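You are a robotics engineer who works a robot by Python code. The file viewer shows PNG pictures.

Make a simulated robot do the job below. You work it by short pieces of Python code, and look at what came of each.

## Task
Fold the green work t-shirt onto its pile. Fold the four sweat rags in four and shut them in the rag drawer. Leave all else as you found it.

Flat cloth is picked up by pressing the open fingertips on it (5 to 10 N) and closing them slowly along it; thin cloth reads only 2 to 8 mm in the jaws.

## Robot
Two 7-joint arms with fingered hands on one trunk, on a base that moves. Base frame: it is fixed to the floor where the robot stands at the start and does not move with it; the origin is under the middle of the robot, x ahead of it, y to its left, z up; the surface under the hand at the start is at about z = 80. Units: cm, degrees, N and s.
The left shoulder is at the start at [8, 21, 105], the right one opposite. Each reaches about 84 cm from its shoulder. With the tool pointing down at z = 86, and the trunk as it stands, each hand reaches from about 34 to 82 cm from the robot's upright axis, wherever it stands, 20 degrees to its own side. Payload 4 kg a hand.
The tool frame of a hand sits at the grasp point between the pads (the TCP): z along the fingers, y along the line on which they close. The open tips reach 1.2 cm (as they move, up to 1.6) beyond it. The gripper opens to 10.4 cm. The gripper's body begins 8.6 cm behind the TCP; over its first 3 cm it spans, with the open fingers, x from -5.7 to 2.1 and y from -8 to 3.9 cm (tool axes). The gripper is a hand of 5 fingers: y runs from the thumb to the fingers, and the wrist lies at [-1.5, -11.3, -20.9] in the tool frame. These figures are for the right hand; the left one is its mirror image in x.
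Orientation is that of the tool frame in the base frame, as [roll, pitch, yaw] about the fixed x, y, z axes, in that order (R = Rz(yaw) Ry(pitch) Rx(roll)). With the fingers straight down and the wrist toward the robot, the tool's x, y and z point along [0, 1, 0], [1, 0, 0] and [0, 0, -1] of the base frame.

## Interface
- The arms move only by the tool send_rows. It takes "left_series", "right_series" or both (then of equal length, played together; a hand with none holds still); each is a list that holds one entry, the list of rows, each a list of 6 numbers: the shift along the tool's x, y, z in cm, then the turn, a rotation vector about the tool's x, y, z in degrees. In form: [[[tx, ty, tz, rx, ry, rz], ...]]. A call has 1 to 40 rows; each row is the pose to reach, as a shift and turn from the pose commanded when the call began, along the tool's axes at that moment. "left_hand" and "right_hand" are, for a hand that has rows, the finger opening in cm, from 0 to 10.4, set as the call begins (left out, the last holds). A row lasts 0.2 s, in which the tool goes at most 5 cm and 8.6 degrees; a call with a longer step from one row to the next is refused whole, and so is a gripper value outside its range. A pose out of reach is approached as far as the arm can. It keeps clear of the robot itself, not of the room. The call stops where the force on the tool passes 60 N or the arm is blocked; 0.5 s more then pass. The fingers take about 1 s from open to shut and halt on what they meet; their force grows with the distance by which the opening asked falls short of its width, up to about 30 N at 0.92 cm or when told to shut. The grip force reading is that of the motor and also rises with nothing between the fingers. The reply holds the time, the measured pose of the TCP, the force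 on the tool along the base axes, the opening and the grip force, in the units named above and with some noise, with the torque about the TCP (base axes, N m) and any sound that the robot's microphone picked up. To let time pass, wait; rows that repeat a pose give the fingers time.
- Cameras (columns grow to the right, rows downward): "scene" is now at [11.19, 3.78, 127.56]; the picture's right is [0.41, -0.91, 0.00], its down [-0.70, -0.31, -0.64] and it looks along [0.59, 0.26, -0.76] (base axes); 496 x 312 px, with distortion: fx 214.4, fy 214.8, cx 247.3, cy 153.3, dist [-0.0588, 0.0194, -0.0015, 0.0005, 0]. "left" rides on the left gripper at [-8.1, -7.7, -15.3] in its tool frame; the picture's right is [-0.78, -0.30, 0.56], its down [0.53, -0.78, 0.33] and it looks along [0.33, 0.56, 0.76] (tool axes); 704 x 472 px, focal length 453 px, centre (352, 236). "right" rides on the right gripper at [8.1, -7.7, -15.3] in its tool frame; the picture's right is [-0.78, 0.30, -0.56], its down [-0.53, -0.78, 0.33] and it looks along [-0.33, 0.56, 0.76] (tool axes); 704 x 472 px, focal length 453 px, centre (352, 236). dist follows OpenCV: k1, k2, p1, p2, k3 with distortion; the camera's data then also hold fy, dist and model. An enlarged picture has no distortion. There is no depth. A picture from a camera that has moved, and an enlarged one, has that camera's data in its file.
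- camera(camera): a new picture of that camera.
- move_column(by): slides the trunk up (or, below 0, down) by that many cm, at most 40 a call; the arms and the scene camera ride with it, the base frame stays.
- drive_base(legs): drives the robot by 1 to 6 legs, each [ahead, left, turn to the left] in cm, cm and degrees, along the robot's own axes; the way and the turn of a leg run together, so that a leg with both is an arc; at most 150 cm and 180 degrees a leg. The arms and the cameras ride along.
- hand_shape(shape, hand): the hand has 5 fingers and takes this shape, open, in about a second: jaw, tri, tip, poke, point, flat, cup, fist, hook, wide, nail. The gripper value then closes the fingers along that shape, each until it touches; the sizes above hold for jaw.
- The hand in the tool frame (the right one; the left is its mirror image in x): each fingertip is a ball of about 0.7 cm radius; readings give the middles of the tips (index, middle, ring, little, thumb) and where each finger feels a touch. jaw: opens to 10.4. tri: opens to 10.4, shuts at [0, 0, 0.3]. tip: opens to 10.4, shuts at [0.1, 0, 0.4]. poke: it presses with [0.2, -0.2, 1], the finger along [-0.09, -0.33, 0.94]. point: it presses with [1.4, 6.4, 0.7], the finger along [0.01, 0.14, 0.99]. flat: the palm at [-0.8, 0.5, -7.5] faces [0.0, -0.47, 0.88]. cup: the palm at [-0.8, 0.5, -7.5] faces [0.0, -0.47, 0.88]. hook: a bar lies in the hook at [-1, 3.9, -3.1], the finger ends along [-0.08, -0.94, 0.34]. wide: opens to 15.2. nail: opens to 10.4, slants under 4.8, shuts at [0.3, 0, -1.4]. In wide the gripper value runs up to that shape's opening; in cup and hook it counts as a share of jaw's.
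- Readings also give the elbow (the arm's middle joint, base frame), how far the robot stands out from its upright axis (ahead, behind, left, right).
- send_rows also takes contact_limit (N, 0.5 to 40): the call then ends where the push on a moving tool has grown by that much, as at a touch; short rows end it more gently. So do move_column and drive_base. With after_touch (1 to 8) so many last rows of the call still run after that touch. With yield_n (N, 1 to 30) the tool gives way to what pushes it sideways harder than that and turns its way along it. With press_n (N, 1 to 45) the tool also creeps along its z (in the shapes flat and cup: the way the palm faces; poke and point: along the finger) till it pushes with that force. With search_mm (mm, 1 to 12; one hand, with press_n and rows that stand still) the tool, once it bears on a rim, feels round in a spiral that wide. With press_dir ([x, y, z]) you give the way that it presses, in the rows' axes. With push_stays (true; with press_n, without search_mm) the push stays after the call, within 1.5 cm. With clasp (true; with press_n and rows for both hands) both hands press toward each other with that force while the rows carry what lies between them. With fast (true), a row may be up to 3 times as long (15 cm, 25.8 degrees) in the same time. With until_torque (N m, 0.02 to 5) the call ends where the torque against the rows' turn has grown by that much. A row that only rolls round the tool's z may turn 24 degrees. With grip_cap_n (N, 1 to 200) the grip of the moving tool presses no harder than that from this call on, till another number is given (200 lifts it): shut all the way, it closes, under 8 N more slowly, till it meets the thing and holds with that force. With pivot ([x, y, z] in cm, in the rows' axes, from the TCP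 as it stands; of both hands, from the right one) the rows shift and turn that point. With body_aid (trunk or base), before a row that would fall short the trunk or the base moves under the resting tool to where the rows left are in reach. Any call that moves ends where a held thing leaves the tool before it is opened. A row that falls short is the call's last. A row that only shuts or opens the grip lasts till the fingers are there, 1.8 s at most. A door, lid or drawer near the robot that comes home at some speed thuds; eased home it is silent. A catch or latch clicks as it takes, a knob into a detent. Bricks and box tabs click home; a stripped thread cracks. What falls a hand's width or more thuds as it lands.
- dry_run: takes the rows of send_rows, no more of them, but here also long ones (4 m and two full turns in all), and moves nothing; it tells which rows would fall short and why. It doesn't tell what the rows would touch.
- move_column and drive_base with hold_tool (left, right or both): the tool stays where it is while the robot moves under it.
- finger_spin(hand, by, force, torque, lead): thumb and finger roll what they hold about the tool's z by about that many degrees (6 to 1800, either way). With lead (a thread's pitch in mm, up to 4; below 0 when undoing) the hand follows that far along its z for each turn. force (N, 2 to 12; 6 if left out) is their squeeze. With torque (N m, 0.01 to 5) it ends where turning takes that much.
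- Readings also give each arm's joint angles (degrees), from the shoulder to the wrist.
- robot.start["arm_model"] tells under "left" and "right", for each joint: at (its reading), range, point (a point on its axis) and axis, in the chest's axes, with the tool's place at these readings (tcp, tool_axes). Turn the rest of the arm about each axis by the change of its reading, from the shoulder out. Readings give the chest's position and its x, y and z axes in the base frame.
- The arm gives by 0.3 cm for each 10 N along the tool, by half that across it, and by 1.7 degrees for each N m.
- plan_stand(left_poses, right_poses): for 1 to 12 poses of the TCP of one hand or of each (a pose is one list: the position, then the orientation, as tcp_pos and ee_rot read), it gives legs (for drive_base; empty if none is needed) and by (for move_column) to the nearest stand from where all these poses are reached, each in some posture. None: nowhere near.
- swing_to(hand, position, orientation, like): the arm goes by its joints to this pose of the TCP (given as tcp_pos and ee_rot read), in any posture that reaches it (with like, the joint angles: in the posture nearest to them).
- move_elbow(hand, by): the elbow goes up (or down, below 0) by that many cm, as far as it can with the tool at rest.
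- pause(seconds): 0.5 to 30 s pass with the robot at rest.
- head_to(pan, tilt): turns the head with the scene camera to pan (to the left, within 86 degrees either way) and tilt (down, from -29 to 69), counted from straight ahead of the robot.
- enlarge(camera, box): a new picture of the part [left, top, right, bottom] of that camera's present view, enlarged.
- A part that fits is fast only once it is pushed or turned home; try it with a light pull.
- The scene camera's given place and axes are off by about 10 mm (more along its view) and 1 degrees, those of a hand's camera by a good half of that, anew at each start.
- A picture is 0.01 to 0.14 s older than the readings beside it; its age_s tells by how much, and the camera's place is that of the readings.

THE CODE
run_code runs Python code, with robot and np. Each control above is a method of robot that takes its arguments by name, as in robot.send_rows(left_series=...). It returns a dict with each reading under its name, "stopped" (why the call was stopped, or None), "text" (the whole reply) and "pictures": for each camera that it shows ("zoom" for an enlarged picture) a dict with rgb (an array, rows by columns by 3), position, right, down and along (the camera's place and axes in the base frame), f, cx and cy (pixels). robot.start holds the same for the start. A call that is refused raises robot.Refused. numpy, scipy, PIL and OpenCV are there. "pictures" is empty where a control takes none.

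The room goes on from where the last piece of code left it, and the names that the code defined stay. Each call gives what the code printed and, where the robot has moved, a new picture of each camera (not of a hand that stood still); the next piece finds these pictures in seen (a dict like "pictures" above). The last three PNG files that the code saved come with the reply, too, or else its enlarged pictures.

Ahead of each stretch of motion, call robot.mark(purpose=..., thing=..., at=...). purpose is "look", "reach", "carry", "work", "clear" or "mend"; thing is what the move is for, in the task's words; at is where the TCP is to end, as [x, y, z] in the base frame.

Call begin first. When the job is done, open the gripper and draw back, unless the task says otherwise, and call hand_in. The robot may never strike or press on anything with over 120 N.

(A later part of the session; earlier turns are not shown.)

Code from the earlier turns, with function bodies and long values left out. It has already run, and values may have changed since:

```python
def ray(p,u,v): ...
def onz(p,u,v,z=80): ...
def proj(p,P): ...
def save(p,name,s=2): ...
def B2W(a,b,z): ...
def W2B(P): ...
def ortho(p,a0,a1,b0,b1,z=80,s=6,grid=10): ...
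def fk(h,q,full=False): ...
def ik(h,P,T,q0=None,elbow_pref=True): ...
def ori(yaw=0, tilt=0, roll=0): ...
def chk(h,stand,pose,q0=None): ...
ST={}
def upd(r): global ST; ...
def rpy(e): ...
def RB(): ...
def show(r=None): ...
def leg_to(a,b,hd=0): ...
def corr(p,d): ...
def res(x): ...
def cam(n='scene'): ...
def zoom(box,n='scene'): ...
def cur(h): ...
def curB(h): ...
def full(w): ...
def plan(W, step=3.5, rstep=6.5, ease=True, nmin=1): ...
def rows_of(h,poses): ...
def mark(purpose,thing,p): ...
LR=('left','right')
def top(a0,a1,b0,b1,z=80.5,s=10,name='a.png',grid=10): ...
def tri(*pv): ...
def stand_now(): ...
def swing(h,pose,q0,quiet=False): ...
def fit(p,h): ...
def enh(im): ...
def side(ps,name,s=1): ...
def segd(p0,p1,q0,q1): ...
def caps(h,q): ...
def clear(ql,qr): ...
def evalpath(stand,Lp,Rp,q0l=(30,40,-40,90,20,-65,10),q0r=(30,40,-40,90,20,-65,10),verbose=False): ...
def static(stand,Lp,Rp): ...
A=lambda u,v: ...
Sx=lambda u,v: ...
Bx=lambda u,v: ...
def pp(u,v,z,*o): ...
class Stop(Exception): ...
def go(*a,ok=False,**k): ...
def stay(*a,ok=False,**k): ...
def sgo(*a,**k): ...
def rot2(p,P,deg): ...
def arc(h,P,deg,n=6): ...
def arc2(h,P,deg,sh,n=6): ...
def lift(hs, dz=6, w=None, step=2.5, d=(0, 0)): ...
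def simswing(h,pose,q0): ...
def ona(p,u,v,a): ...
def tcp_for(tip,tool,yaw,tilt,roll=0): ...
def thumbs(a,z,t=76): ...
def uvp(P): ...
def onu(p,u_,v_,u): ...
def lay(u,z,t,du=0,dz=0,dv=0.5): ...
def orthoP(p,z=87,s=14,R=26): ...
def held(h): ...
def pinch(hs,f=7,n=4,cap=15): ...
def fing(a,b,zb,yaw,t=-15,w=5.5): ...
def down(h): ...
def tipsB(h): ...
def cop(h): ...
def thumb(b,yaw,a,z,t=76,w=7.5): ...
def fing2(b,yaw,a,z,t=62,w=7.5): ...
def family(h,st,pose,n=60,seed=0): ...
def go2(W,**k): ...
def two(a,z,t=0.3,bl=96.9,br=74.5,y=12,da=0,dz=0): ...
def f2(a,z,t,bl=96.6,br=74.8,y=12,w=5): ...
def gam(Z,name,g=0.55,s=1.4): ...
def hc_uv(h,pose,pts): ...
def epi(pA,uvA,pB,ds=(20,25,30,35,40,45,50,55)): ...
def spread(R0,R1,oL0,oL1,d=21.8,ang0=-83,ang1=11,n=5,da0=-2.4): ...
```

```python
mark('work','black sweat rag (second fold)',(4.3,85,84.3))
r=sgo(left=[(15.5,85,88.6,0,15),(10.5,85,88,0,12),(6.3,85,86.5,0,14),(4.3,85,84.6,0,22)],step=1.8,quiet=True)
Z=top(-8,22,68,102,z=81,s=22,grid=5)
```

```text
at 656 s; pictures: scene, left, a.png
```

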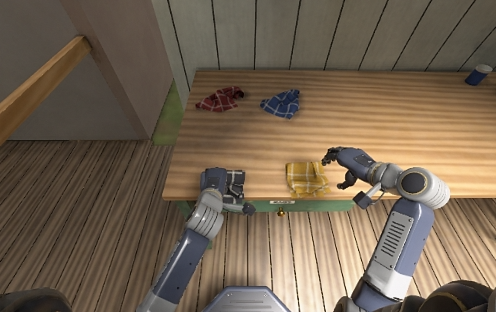

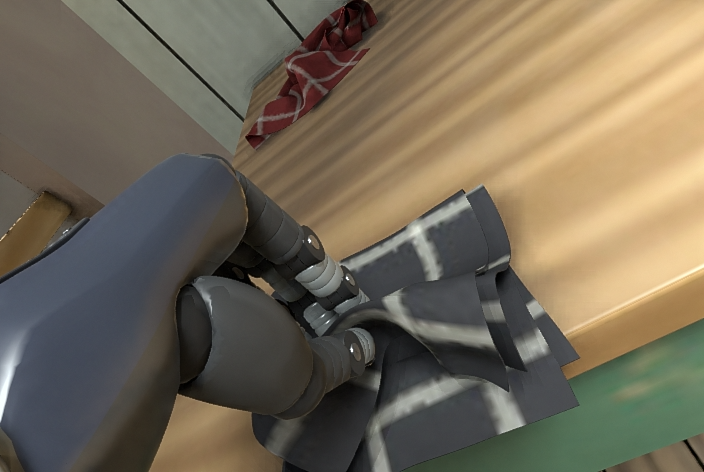

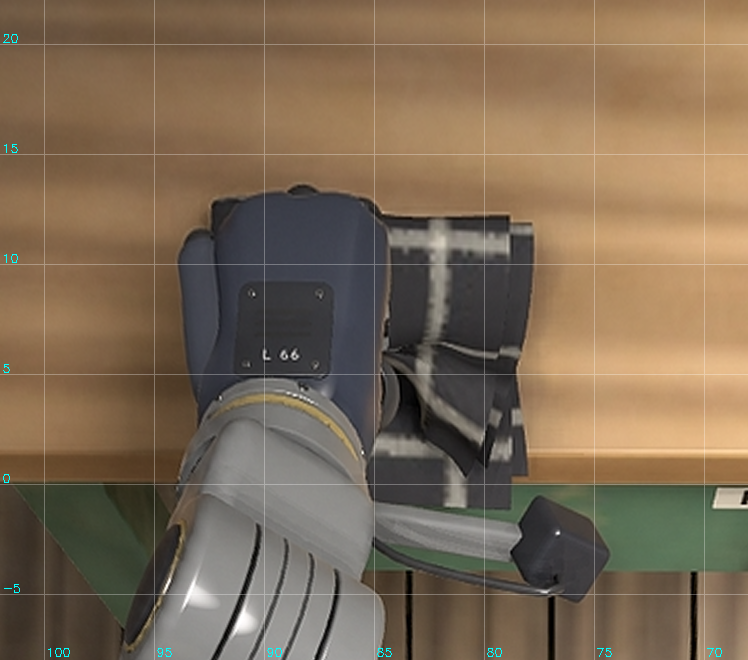

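```python
r=go(left=[(5.4,85,84.8,0,28)],step=1.2,quiet=True)
mark('clear','black sweat rag',(-2,88,92))
r=go(left=[(4.0,85,84.6,0,28),(2.8,85,85,0,26)],lh=6.5,step=1.0,ease=False,quiet=True,ok=True);print(r['stopped'])
Z1=cam('left');gam(Z1,'b.png',0.6)
r=sgo(left=[(1.5,86,89,0,24),(0,98,94,-10,20)],step=3,quiet=True,ok=True)
Z=top(-8,22,42,102,z=81,s=17,grid=5)
```

```text
None
at 661 s; pictures: scene, left, b.png, a.png
```

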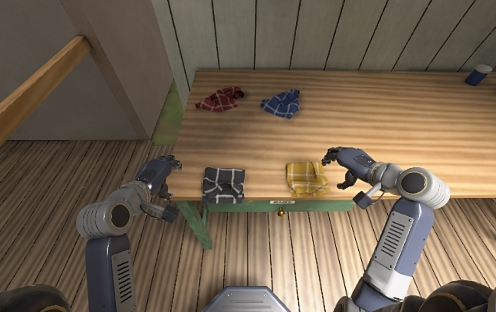

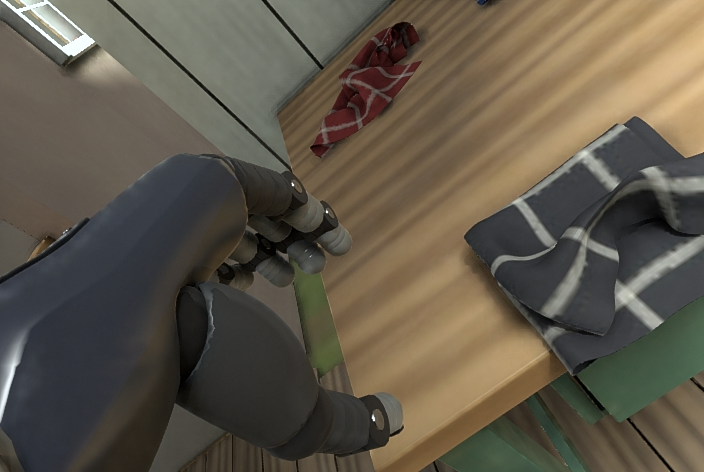

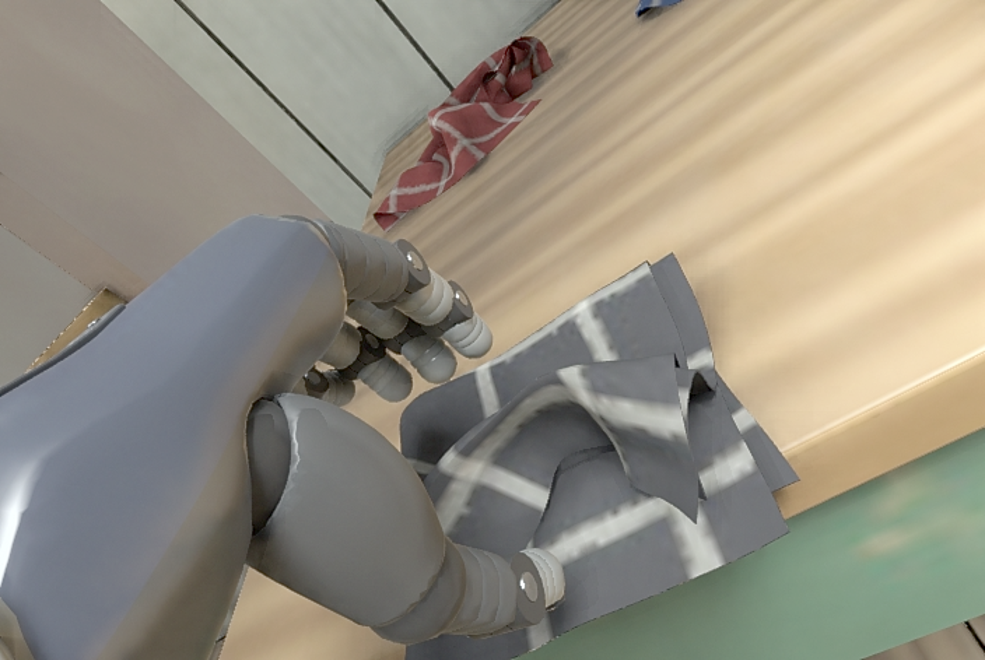

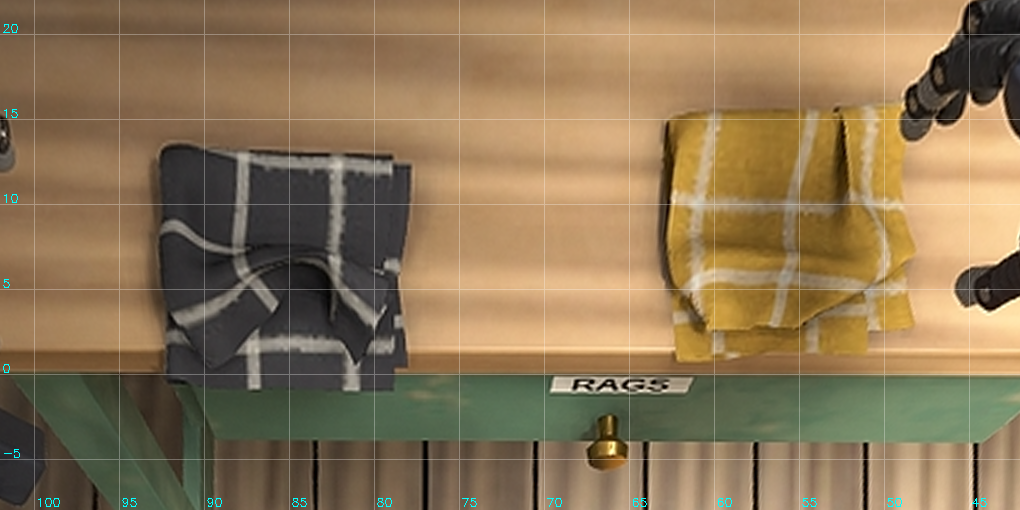

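```python
mark('mend','black sweat rag (let its tucked end drop out)',(2.9,85.3,81.1))
r=sgo(left=[(5,92,90,-45,8,0),(10,85.8,86,-86,1,0),(10,85.5,82.2,-90,0.8,0)],lh=8,step=3,rstep=7.5,quiet=True)
r=stay(['left'],5,press_n=8,quiet=True);c=curB('left');print(c,cop('left'))
r=sgo(left=[(2.9,c[1],c[2],-90,0.8,0)],step=1.5,press_n=8,quiet=True);print(cop('left'))
Z=top(-10,18,68,102,z=80,s=22,grid=5)
```

```text
[ 10.15  85.49  81.07 -90.05   0.9    0.2 ] (array([ 0.3, -0.1]), np.float64(8.2))
(array([ 0.6, -0.9]), np.float64(9.7))
at 668 s; pictures: scene, left, a.png
```

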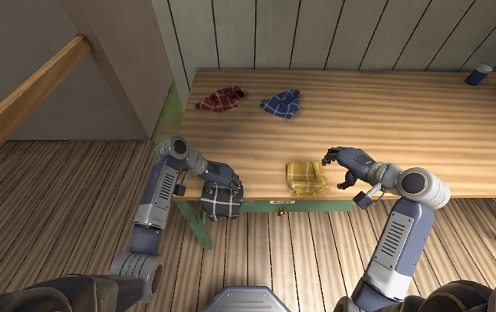

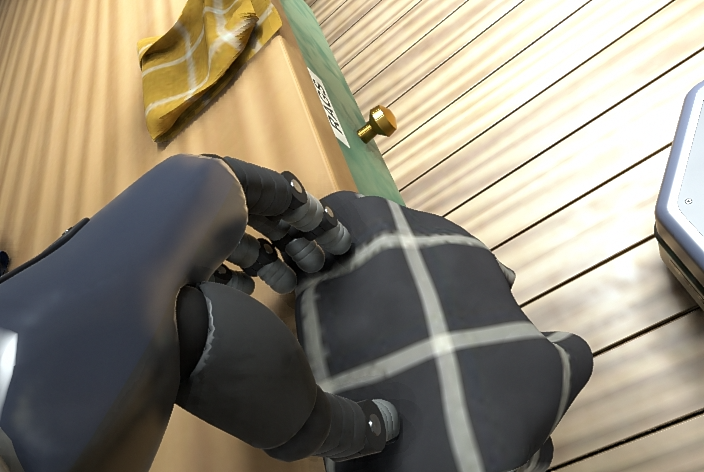

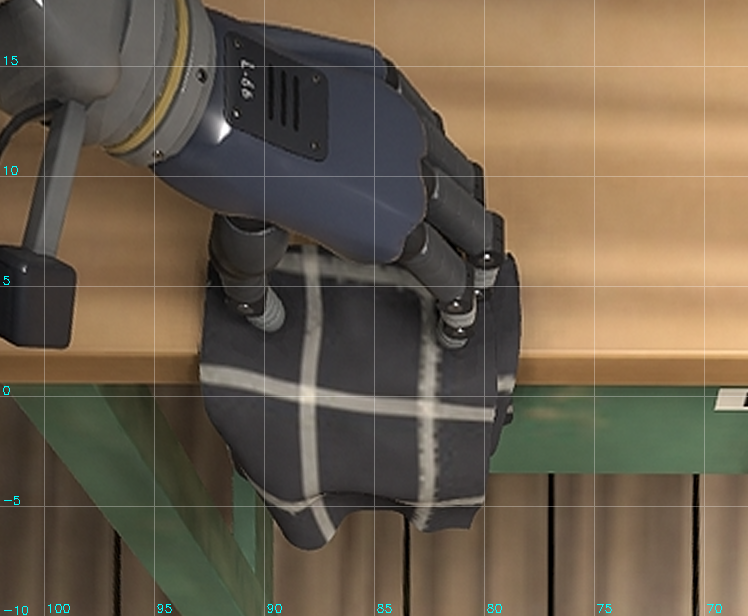

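```python
c=curB('left')
r=sgo(left=[(14.0,c[1],c[2],-90,0.8,0)],step=1.5,press_n=8,quiet=True)
mark('clear','black sweat rag',(10,98,95))
r=lift(['left'],4)
r=sgo(left=[(13,92,90,-65,5,0),(9,99,95,-30,14,0)],step=3,rstep=7.5,quiet=True,ok=True)
Z=top(-5,25,42,102,z=81,s=17,grid=5)
```

```text
t 672.5 stop stopped in row 4 (left hand): the held thing left the tool; the commanded pose is now the measured one | base [-43.46  77.2 ] hd -0.1 chest z 123.64
  left [13.75 85.29 82.87] F [ 0.02 -0.54  0.5 ] w 8.21 g 0.0 q [  4.  48. -13.  42.  47. -87. -86.] el [-15. 100. 102.]
  right [ 2.21 52.12 94.23] F [-0.25  0.19 -0.8 ] w 6.19 g 0.0 q [ 32.   8.  -4. 115.  40. -85. -43.] el [-34.  55.  94.]
  >> left joints allow a turn about the tool's z of: [30.0, -190.0]
  >> stopped in row 4 (left hand): the held thing left the tool; the commanded pose is now the measured one
at 676 s; pictures: scene, left, a.png
```

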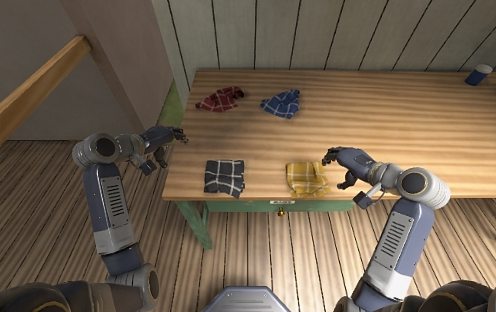

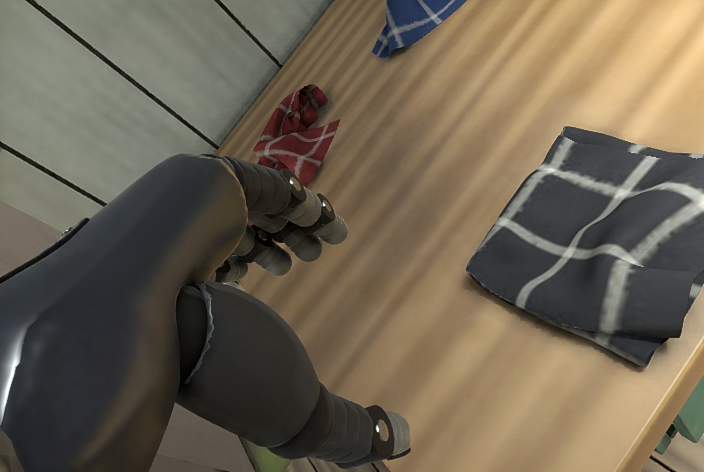

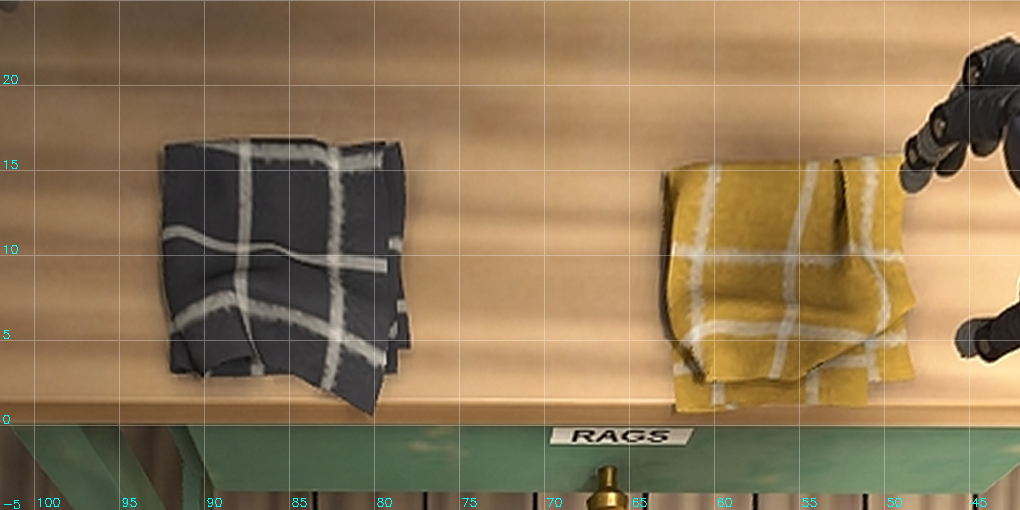

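```python
Zb=zoom([255,80,307,126]);gam(Zb,'a.png',0.6,2.2)
Zr_=zoom([190,76,252,122]);gam(Zr_,'b.png',0.6,2.2)
Zrb=zoom([320,70,480,190],'right');gam(Zrb,'c.png',0.6,1.4)
```

```text
at 676 s; pictures: a.png, b.png, c.png
```

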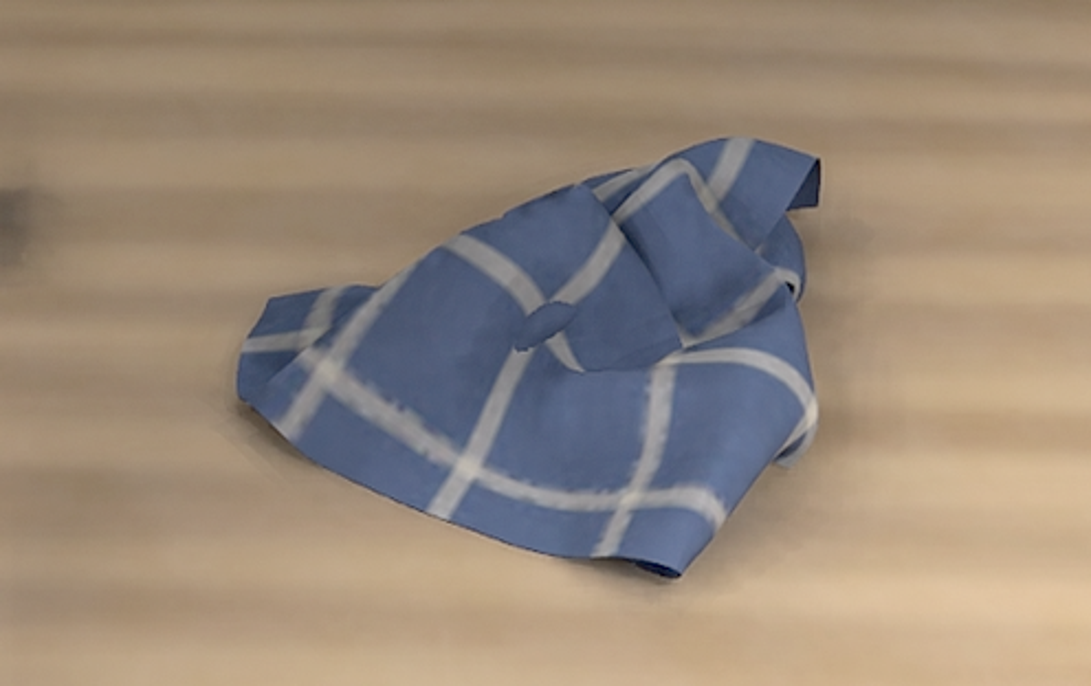

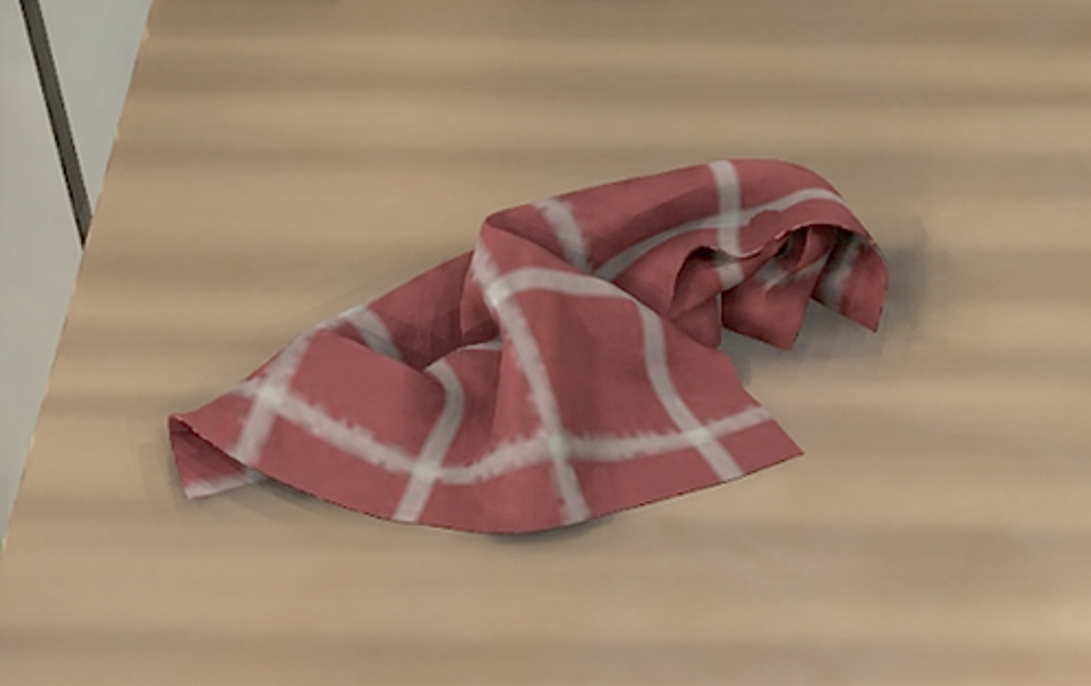

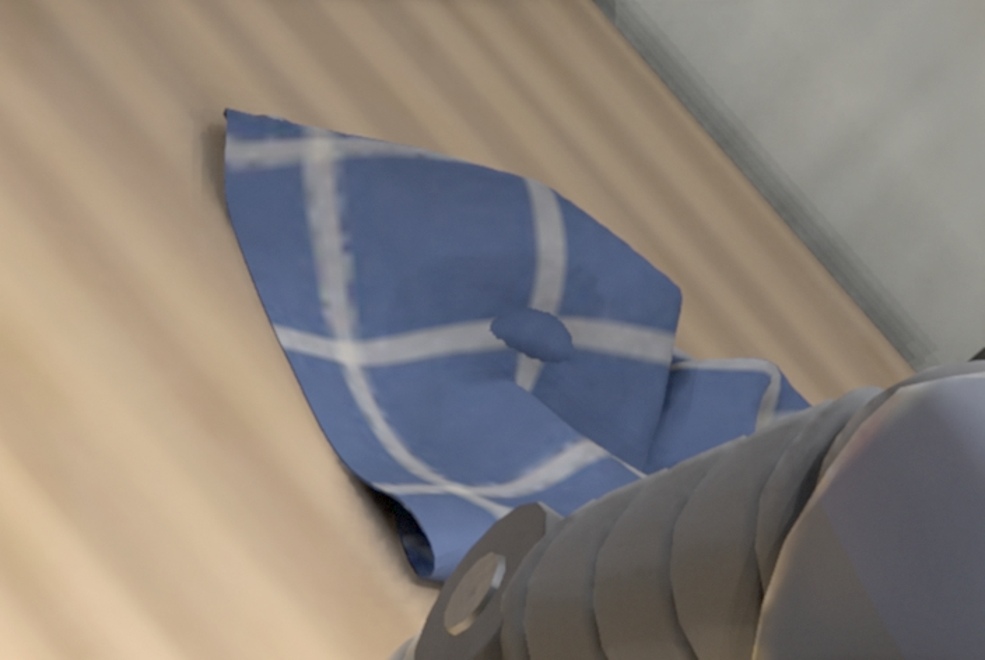

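```python
mark('reach','red sweat rag',(50,84,82))
r=upd(robot.drive_base(legs=[leg_to(-21.5,85,0)]));print(r['stopped'],stand_now(),curB('left'),curB('right'))
Z=top(38,68,74,106,z=80.3,s=26,grid=5)
for zc in(123.6,119,115):print(zc,evalpath((*stand_now()[:3],zc),None,[(50,84.5,81,24,0,0)],q0r=ST['right_joint angles']))
```

```text
None (np.float64(-21.321968148471456), np.float64(85.21191985305451), np.float64(0.05000000000000071), np.float64(123.6)) [ 30.74 106.92  94.95 -30.15  14.2    0.1 ] [24.06 60.01 94.24 25.05 15.9   0.  ]
123.6 [ 0.   3.8 99.   6.2]
119 [ 0.  19.3 99.   6.2]
115 [ 0.  26.4 99.   6.2]
at 679 s; pictures: scene, right, left, a.png
```

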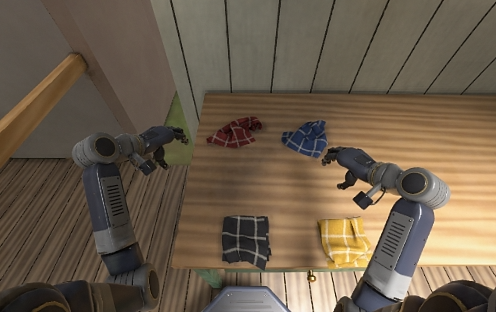

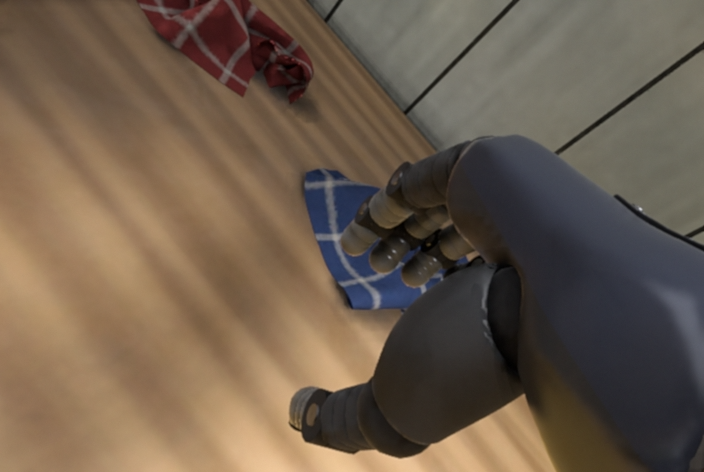

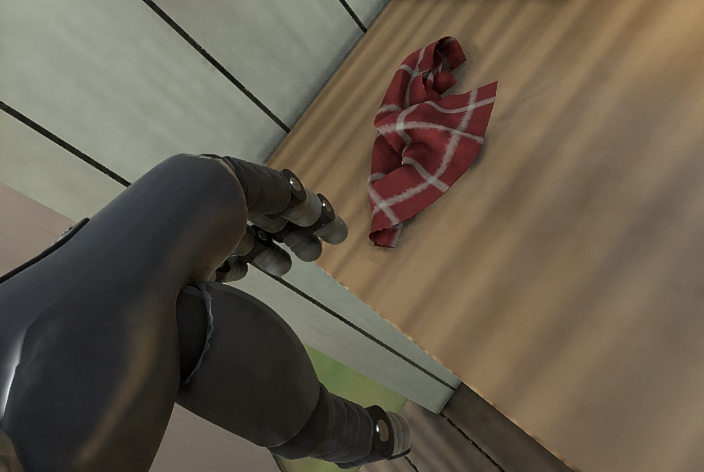

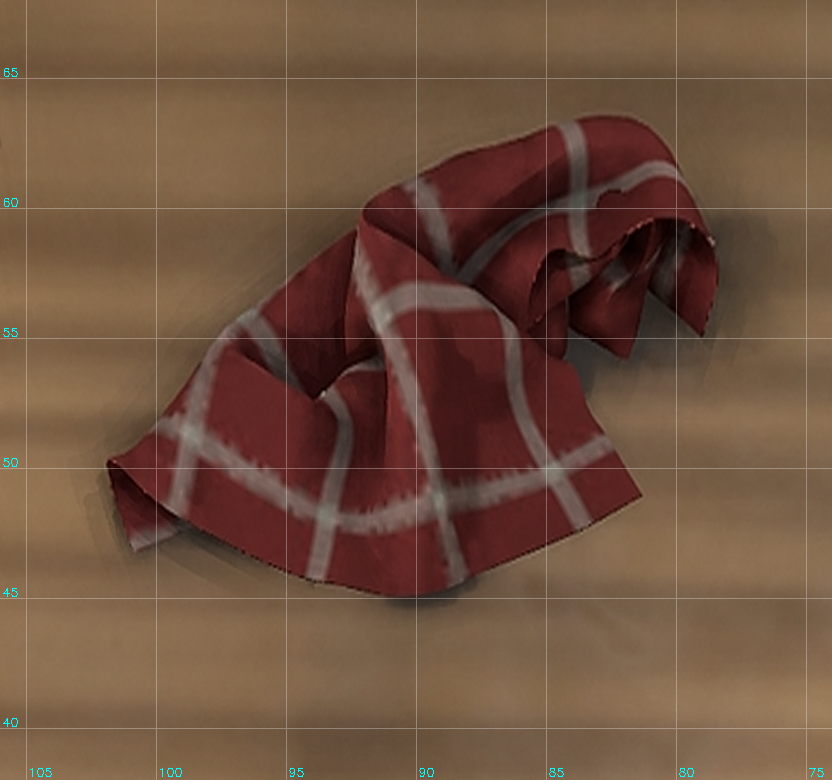

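```python
r=upd(robot.move_column(by=-4))
r=sgo(right=[(38,74,91,27,8,0),(49.5,84.3,87,28,1,0),(50.6,85.2,82.0,28,0.1,0)],rh=3.3,step=3.5,quiet=True)
r=stay(['right'],5,press_n=8,quiet=True);print(curB('right'),cop('right'))
gam(zoom([400,20,580,180],'left'),'a.png',0.6)
```

```text
[50.73 85.18 80.94 28.05 -0.1  -0.2 ] (array([-0.2, -1.8]), np.float64(8.7))
at 685 s; pictures: scene, right, left, a.png
```

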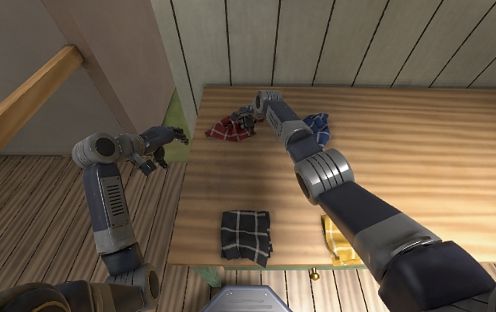

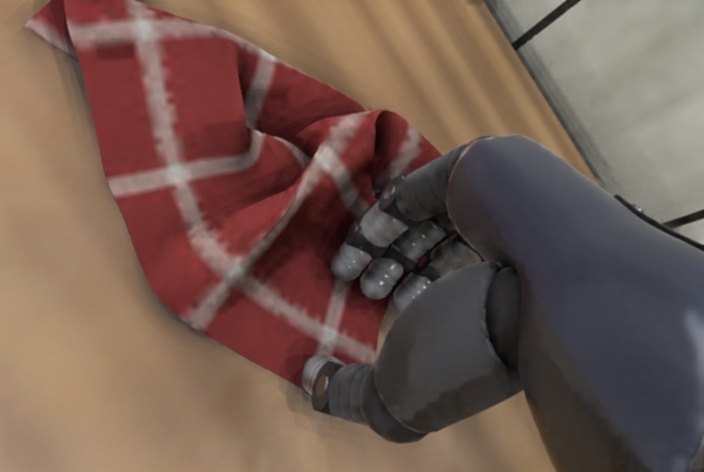

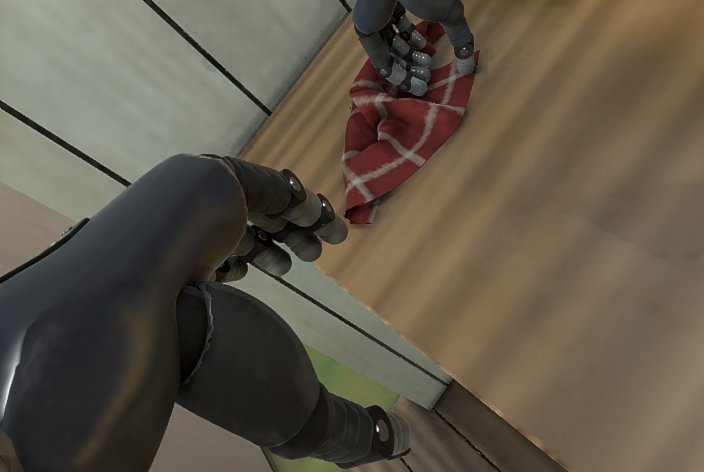

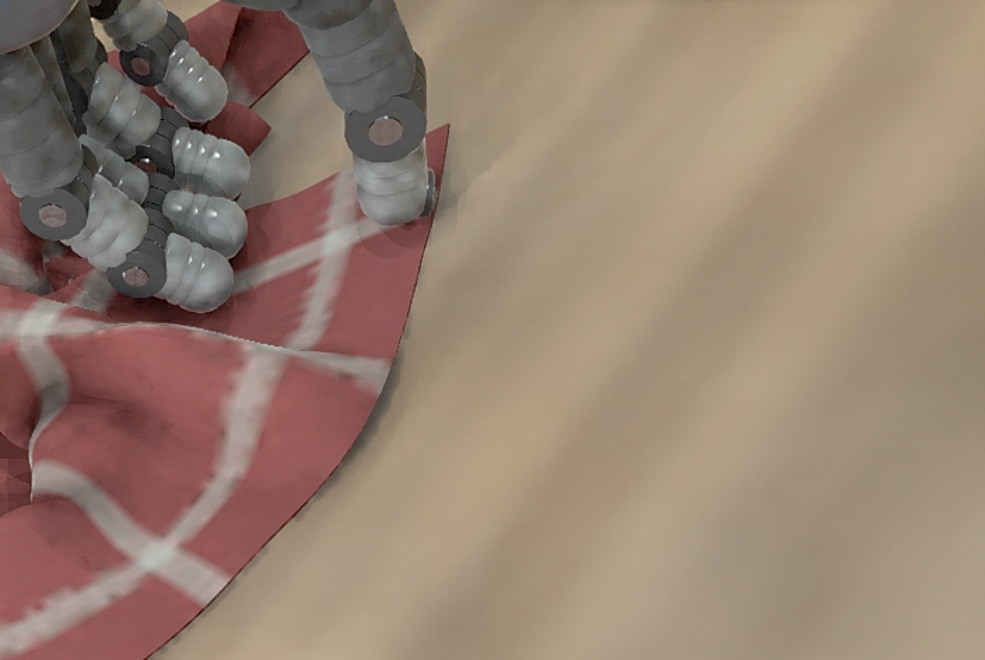

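```python
r=stay(['right'],7,w=0,press_n=9,grip_cap_n=7.5,quiet=True);print(held('right'),ST['right_grasp_force'])
r=stay(['right'],2,w=0,grip_cap_n=11,quiet=True);print(held('right'),ST['right_grasp_force'])
mark('carry','red sweat rag',(-4,18,122))
r=sgo(right=[(50.6,85.3,84.5,28,2,0),(50.5,86,90,27,6,0)],step=2,quiet=True,ok=True);print(r['stopped'],held('right'))
gam(zoom([330,0,630,240],'left'),'a.png',0.6)
```

```text
1.42 7.2
1.38 10.9
None 1.38
at 690 s; pictures: scene, right, a.png
```

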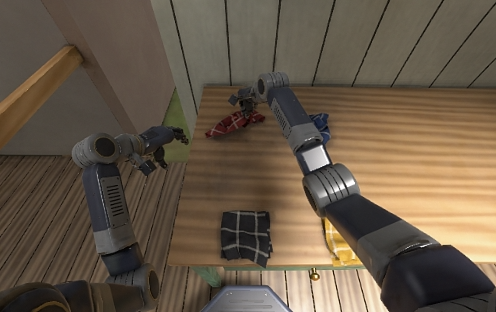

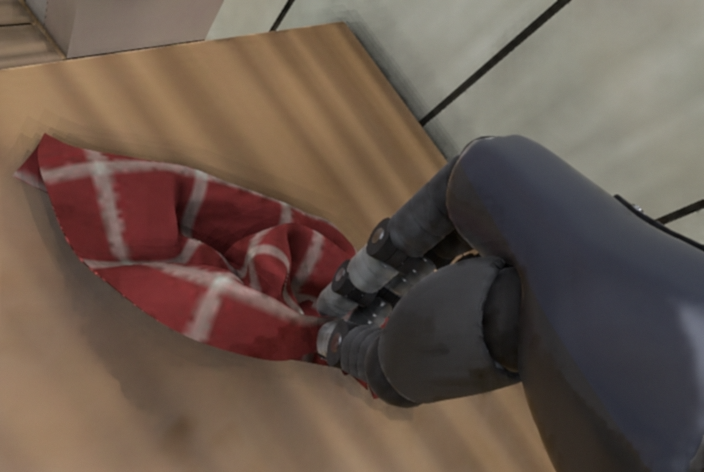

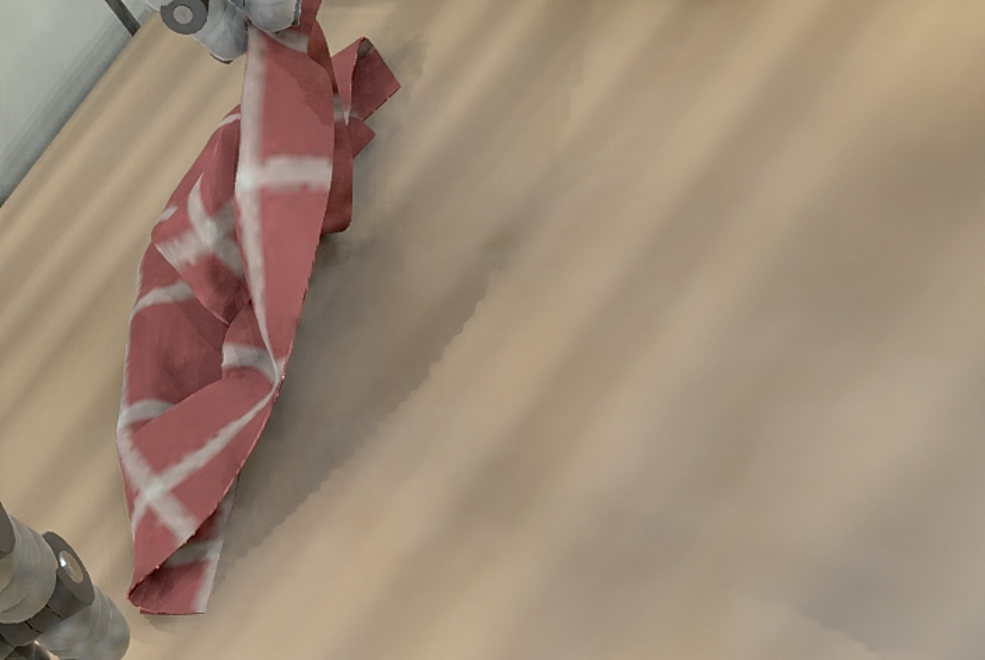

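```python
r=sgo(right=[(49,86.5,97,26,14,0),(45,86,105,25,24,0)],step=3,quiet=True)
r=upd(robot.move_column(by=15));print(r['stopped'],held('right'))
st=stand_now()
r=sgo(left=[(24,108,107,-42,35,0),(st[0]+40,st[1]+22,105,-50,50,0)],right=[(34,81,122,25,30,0),(st[0]+45,st[1]-8,122,25,35,0)],lh=4.5,step=3,quiet=True)
r=upd(robot.drive_base(legs=[leg_to(-52,22,0)]));print(r['stopped'],stand_now(),curB('left'),curB('right'),held('right'))
Zl=cam('left');gam(Zl,'a.png',0.6,1.6)
Zs=zoom([210,110,340,230]);gam(Zs,'b.png',0.6,2)
```

```text
None 1.38
None (np.float64(-52.14338398569218), np.float64(21.117234224766108), np.float64(-0.05000000000000071), np.float64(134.75)) [-12.13  42.89 104.97 -49.95  49.8    0.  ] [ -7.27  12.97 122.07  24.45  34.9   -0.1 ] 1.38
at 702 s; pictures: scene, right, left, a.png, b.png
```

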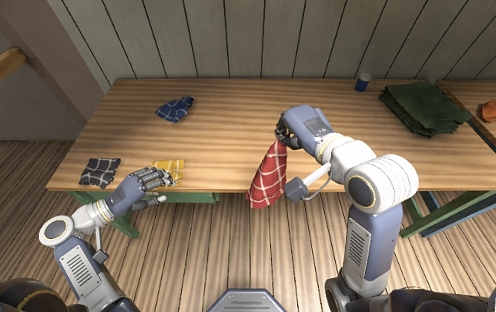

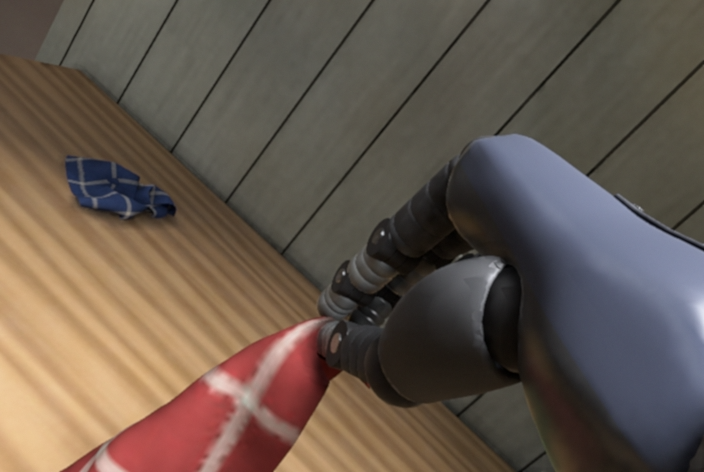

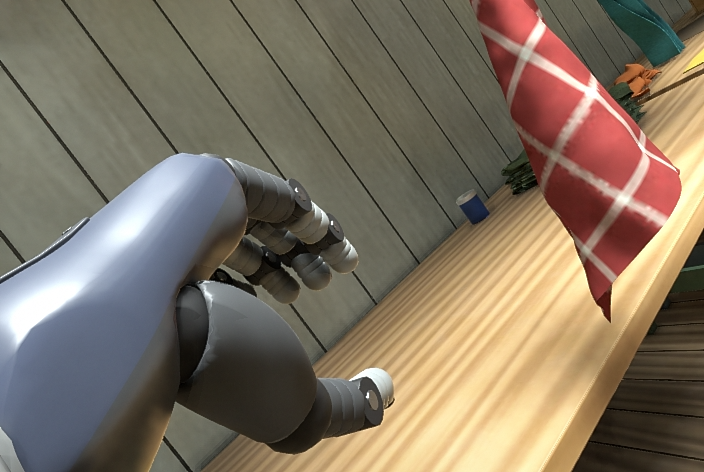

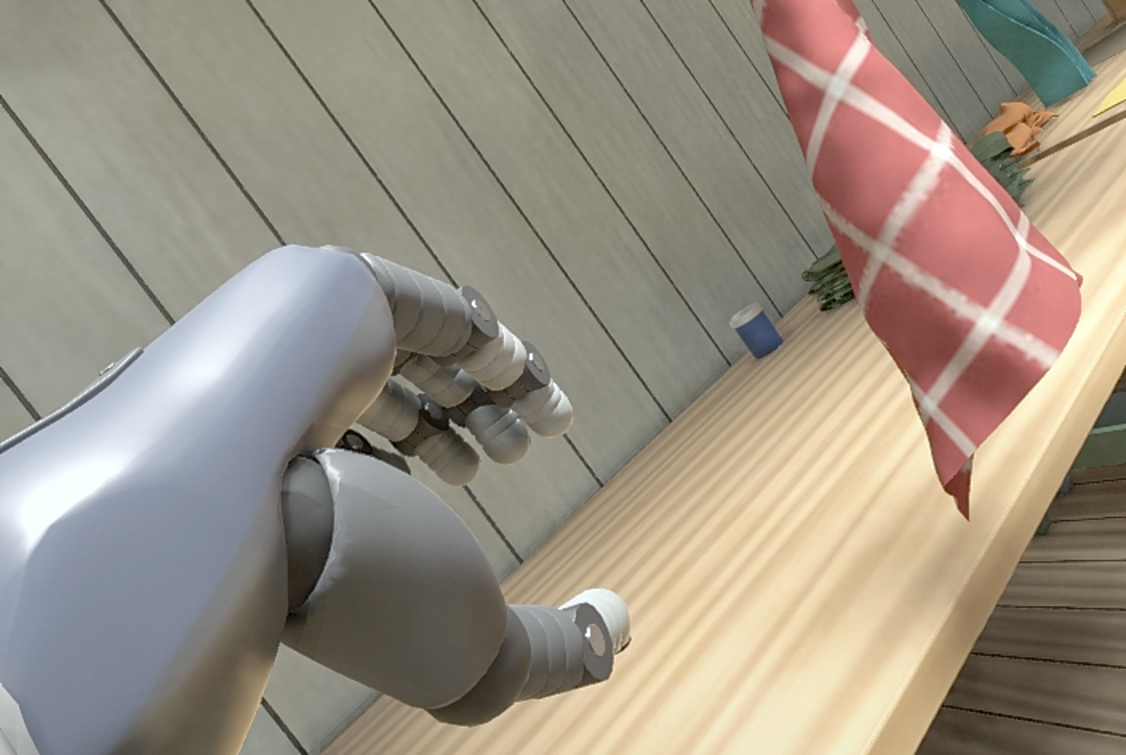

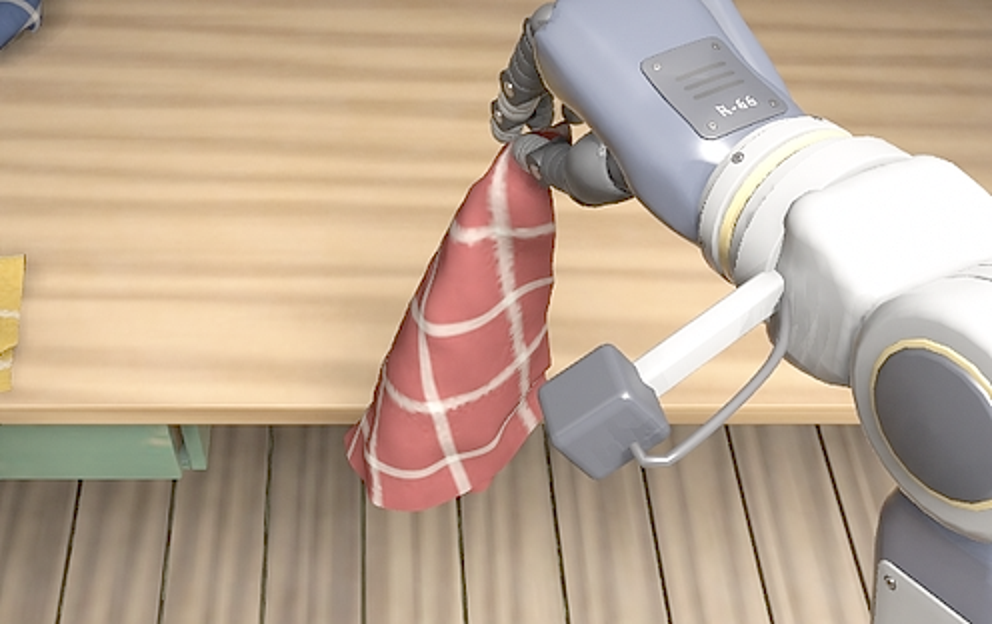

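```python
R=[(-9,13,122,60,32,-10),(-10,14,122,100,28,-20)]
print(evalpath(stand_now(),None,R,q0r=ST['right_joint angles'],verbose=True))
r=sgo(right=R,step=2.5,rstep=6,quiet=True)
Zl=cam('left');gam(Zl,'a.png',0.6,1.6)
Zs=zoom([210,130,340,250]);gam(Zs,'b.png',0.6,2)
```

```text
right [ -9.  13. 122.  60.  32. -10.] [ 16.  26.  -6. 123.  61. -95. -37.] e 0.0 el [-33.  -3. 107.]
right [-10.  14. 122. 100.  28. -20.] [  14.   40.   -6.  101.   85. -112.  -65.] e 0.0 el [-27.  -5. 111.]
[ 0.   3.4 99.   6.2]
at 708 s; pictures: scene, right, a.png, b.png
```

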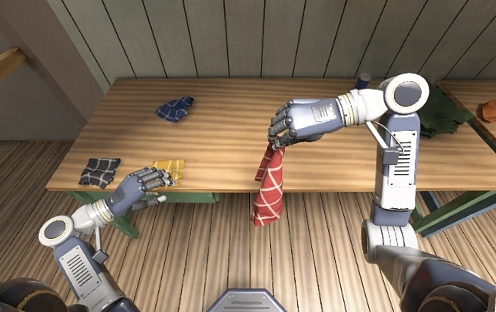

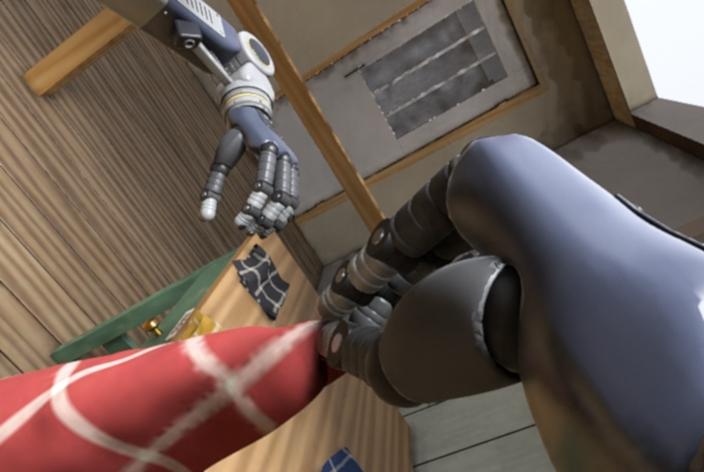

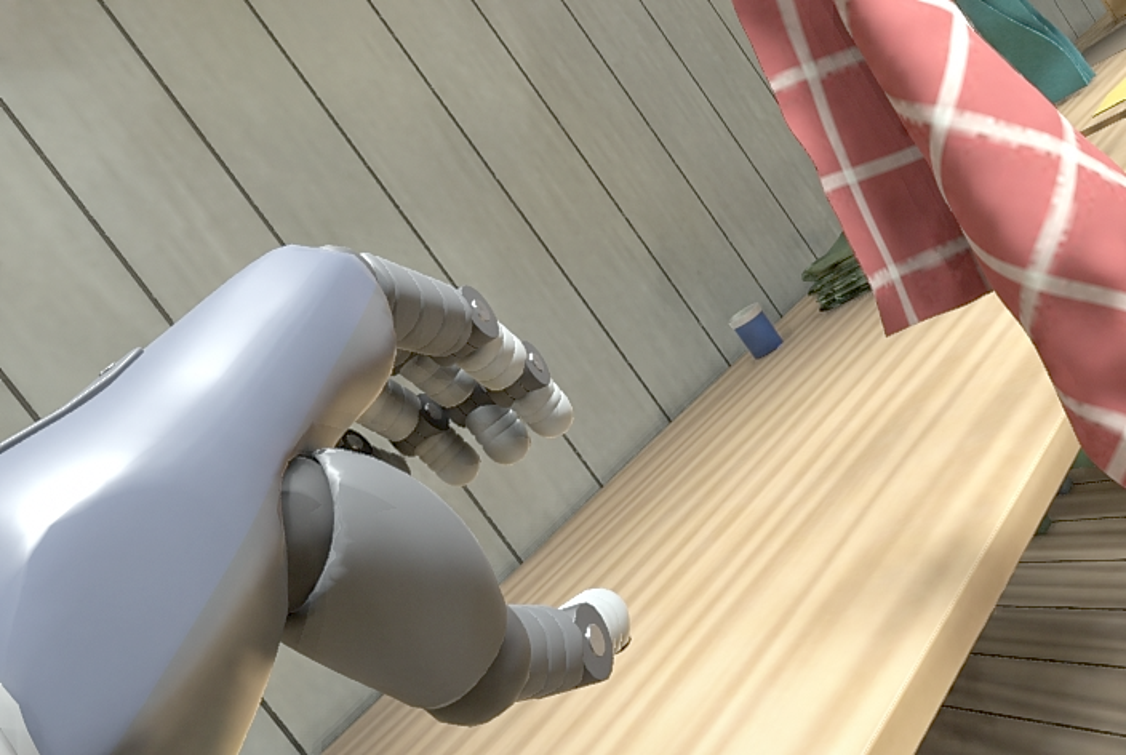

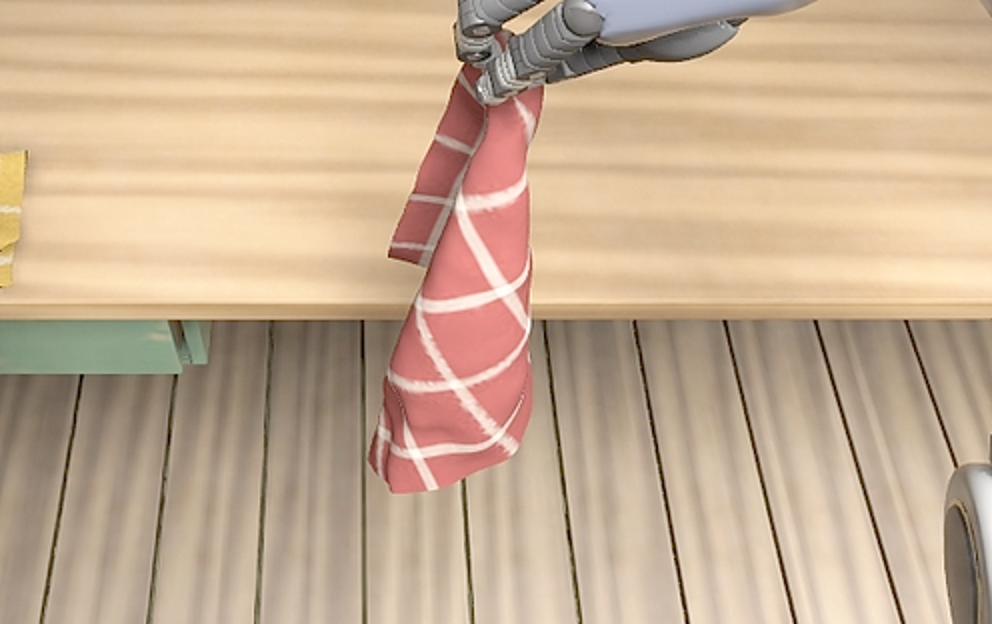

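```python
print('corner',tri((Zl,(885/1.6,337/1.6)),(Zs,(388/2,257/2))))
print('line5 at edge',tri((Zl,(872/1.6,282/1.6)),(Zs,(392/2,245/2))))
print('cross',tri((Zl,(893/1.6,273/1.6)),(Zs,(430/2,248/2))))
print('line4 at edge',tri((Zl,(823/1.6,184/1.6)),(Zs,(410/2,198/2))))
print('cross4',tri((Zl,(850/1.6,176/1.6)),(Zs,(450/2,202/2))))
print('bottom',tri((Zl,(915/1.6,324/1.6)),(Zs,(425/2,266/2))))
print(curB('right'))
```

```text
corner [-4.59 18.21 97.84  0.05]
line5 at edge [ -5.63  18.04 100.85   0.02]
cross [ -5.39  15.74 100.23   0.06]
line4 at edge [ -5.93  17.22 106.42   0.02]
cross4 [ -5.86  14.91 105.85   0.01]
bottom [-4.84 15.86 97.15  0.06]
[-10.06  13.98 122.22  99.95  28.3  -20.  ]
at 708 s; pictures: none, as the robot has not moved
```

```python
mark('reach','red sweat rag (its next corner)',(-5.4,16.2,100.3))
L=[(-9,35,103.5,-28,28,-30),(-6,27,101.5,-4,4,-68),(-5.4,21,100.8,0,0,-76)]
r=sgo(left=L,lh=3.6,step=3,rstep=7,quiet=True)
Z1=zoom([300,180,620,430],'left')
r=go(left=[(-5.4,16.2,100.3,0,0,-76)],step=1.5,quiet=True)
Z2=zoom([300,180,620,430],'left');side([Z1,Z2],'a.png');print(curB('left'))
```

```text
x offsets [   0  704 1408]
[ -5.25  16.02 100.36  -1.25   1.4  -76.1 ]
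at 714 s; pictures: scene, left, a.png
```

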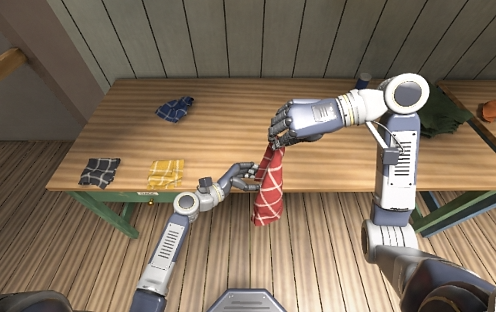

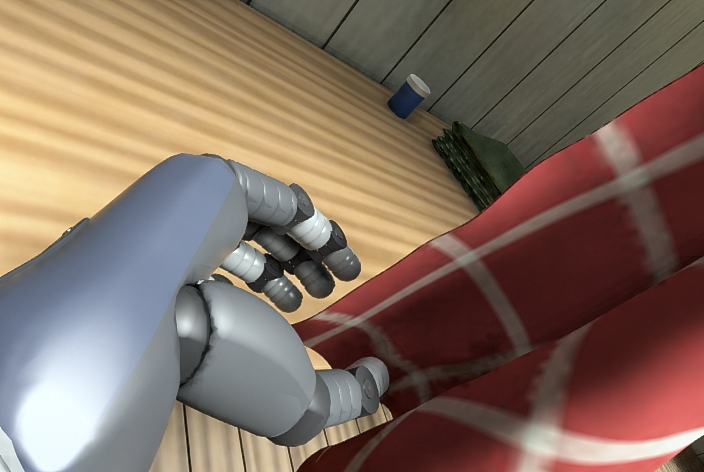

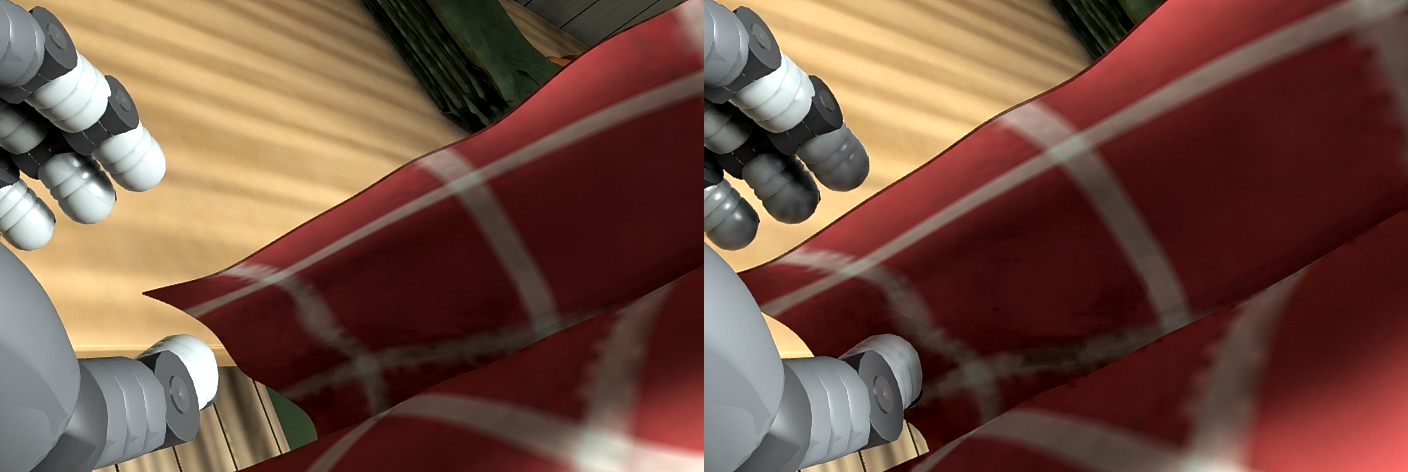

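```python
r=stay(['left'],5,w=0,grip_cap_n=7.5,quiet=True,ok=True);r=stay(['left'],2,w=0,grip_cap_n=11,quiet=True,ok=True)
print(held('left'),ST['left_grasp_force'])
L,R=spread((-10,14,122,100,28,-20),(-6,10.5,110,72,10,-22),(0,0,-76),(-12,28,0),d=21.6,ang0=-85,ang1=0,da0=4.7)
mark('work','red sweat rag (spread it)',L[-1])
r=sgo(L,R,step=2.5,rstep=6,quiet=True)
print([held(h) for h in LR])
Zs=zoom([170,150,320,260]);gam(Zs,'b.png',0.6,2)
```

```text
0.89 11.3
[0.83, 1.33]
at 721 s; pictures: scene, right, left, b.png
```

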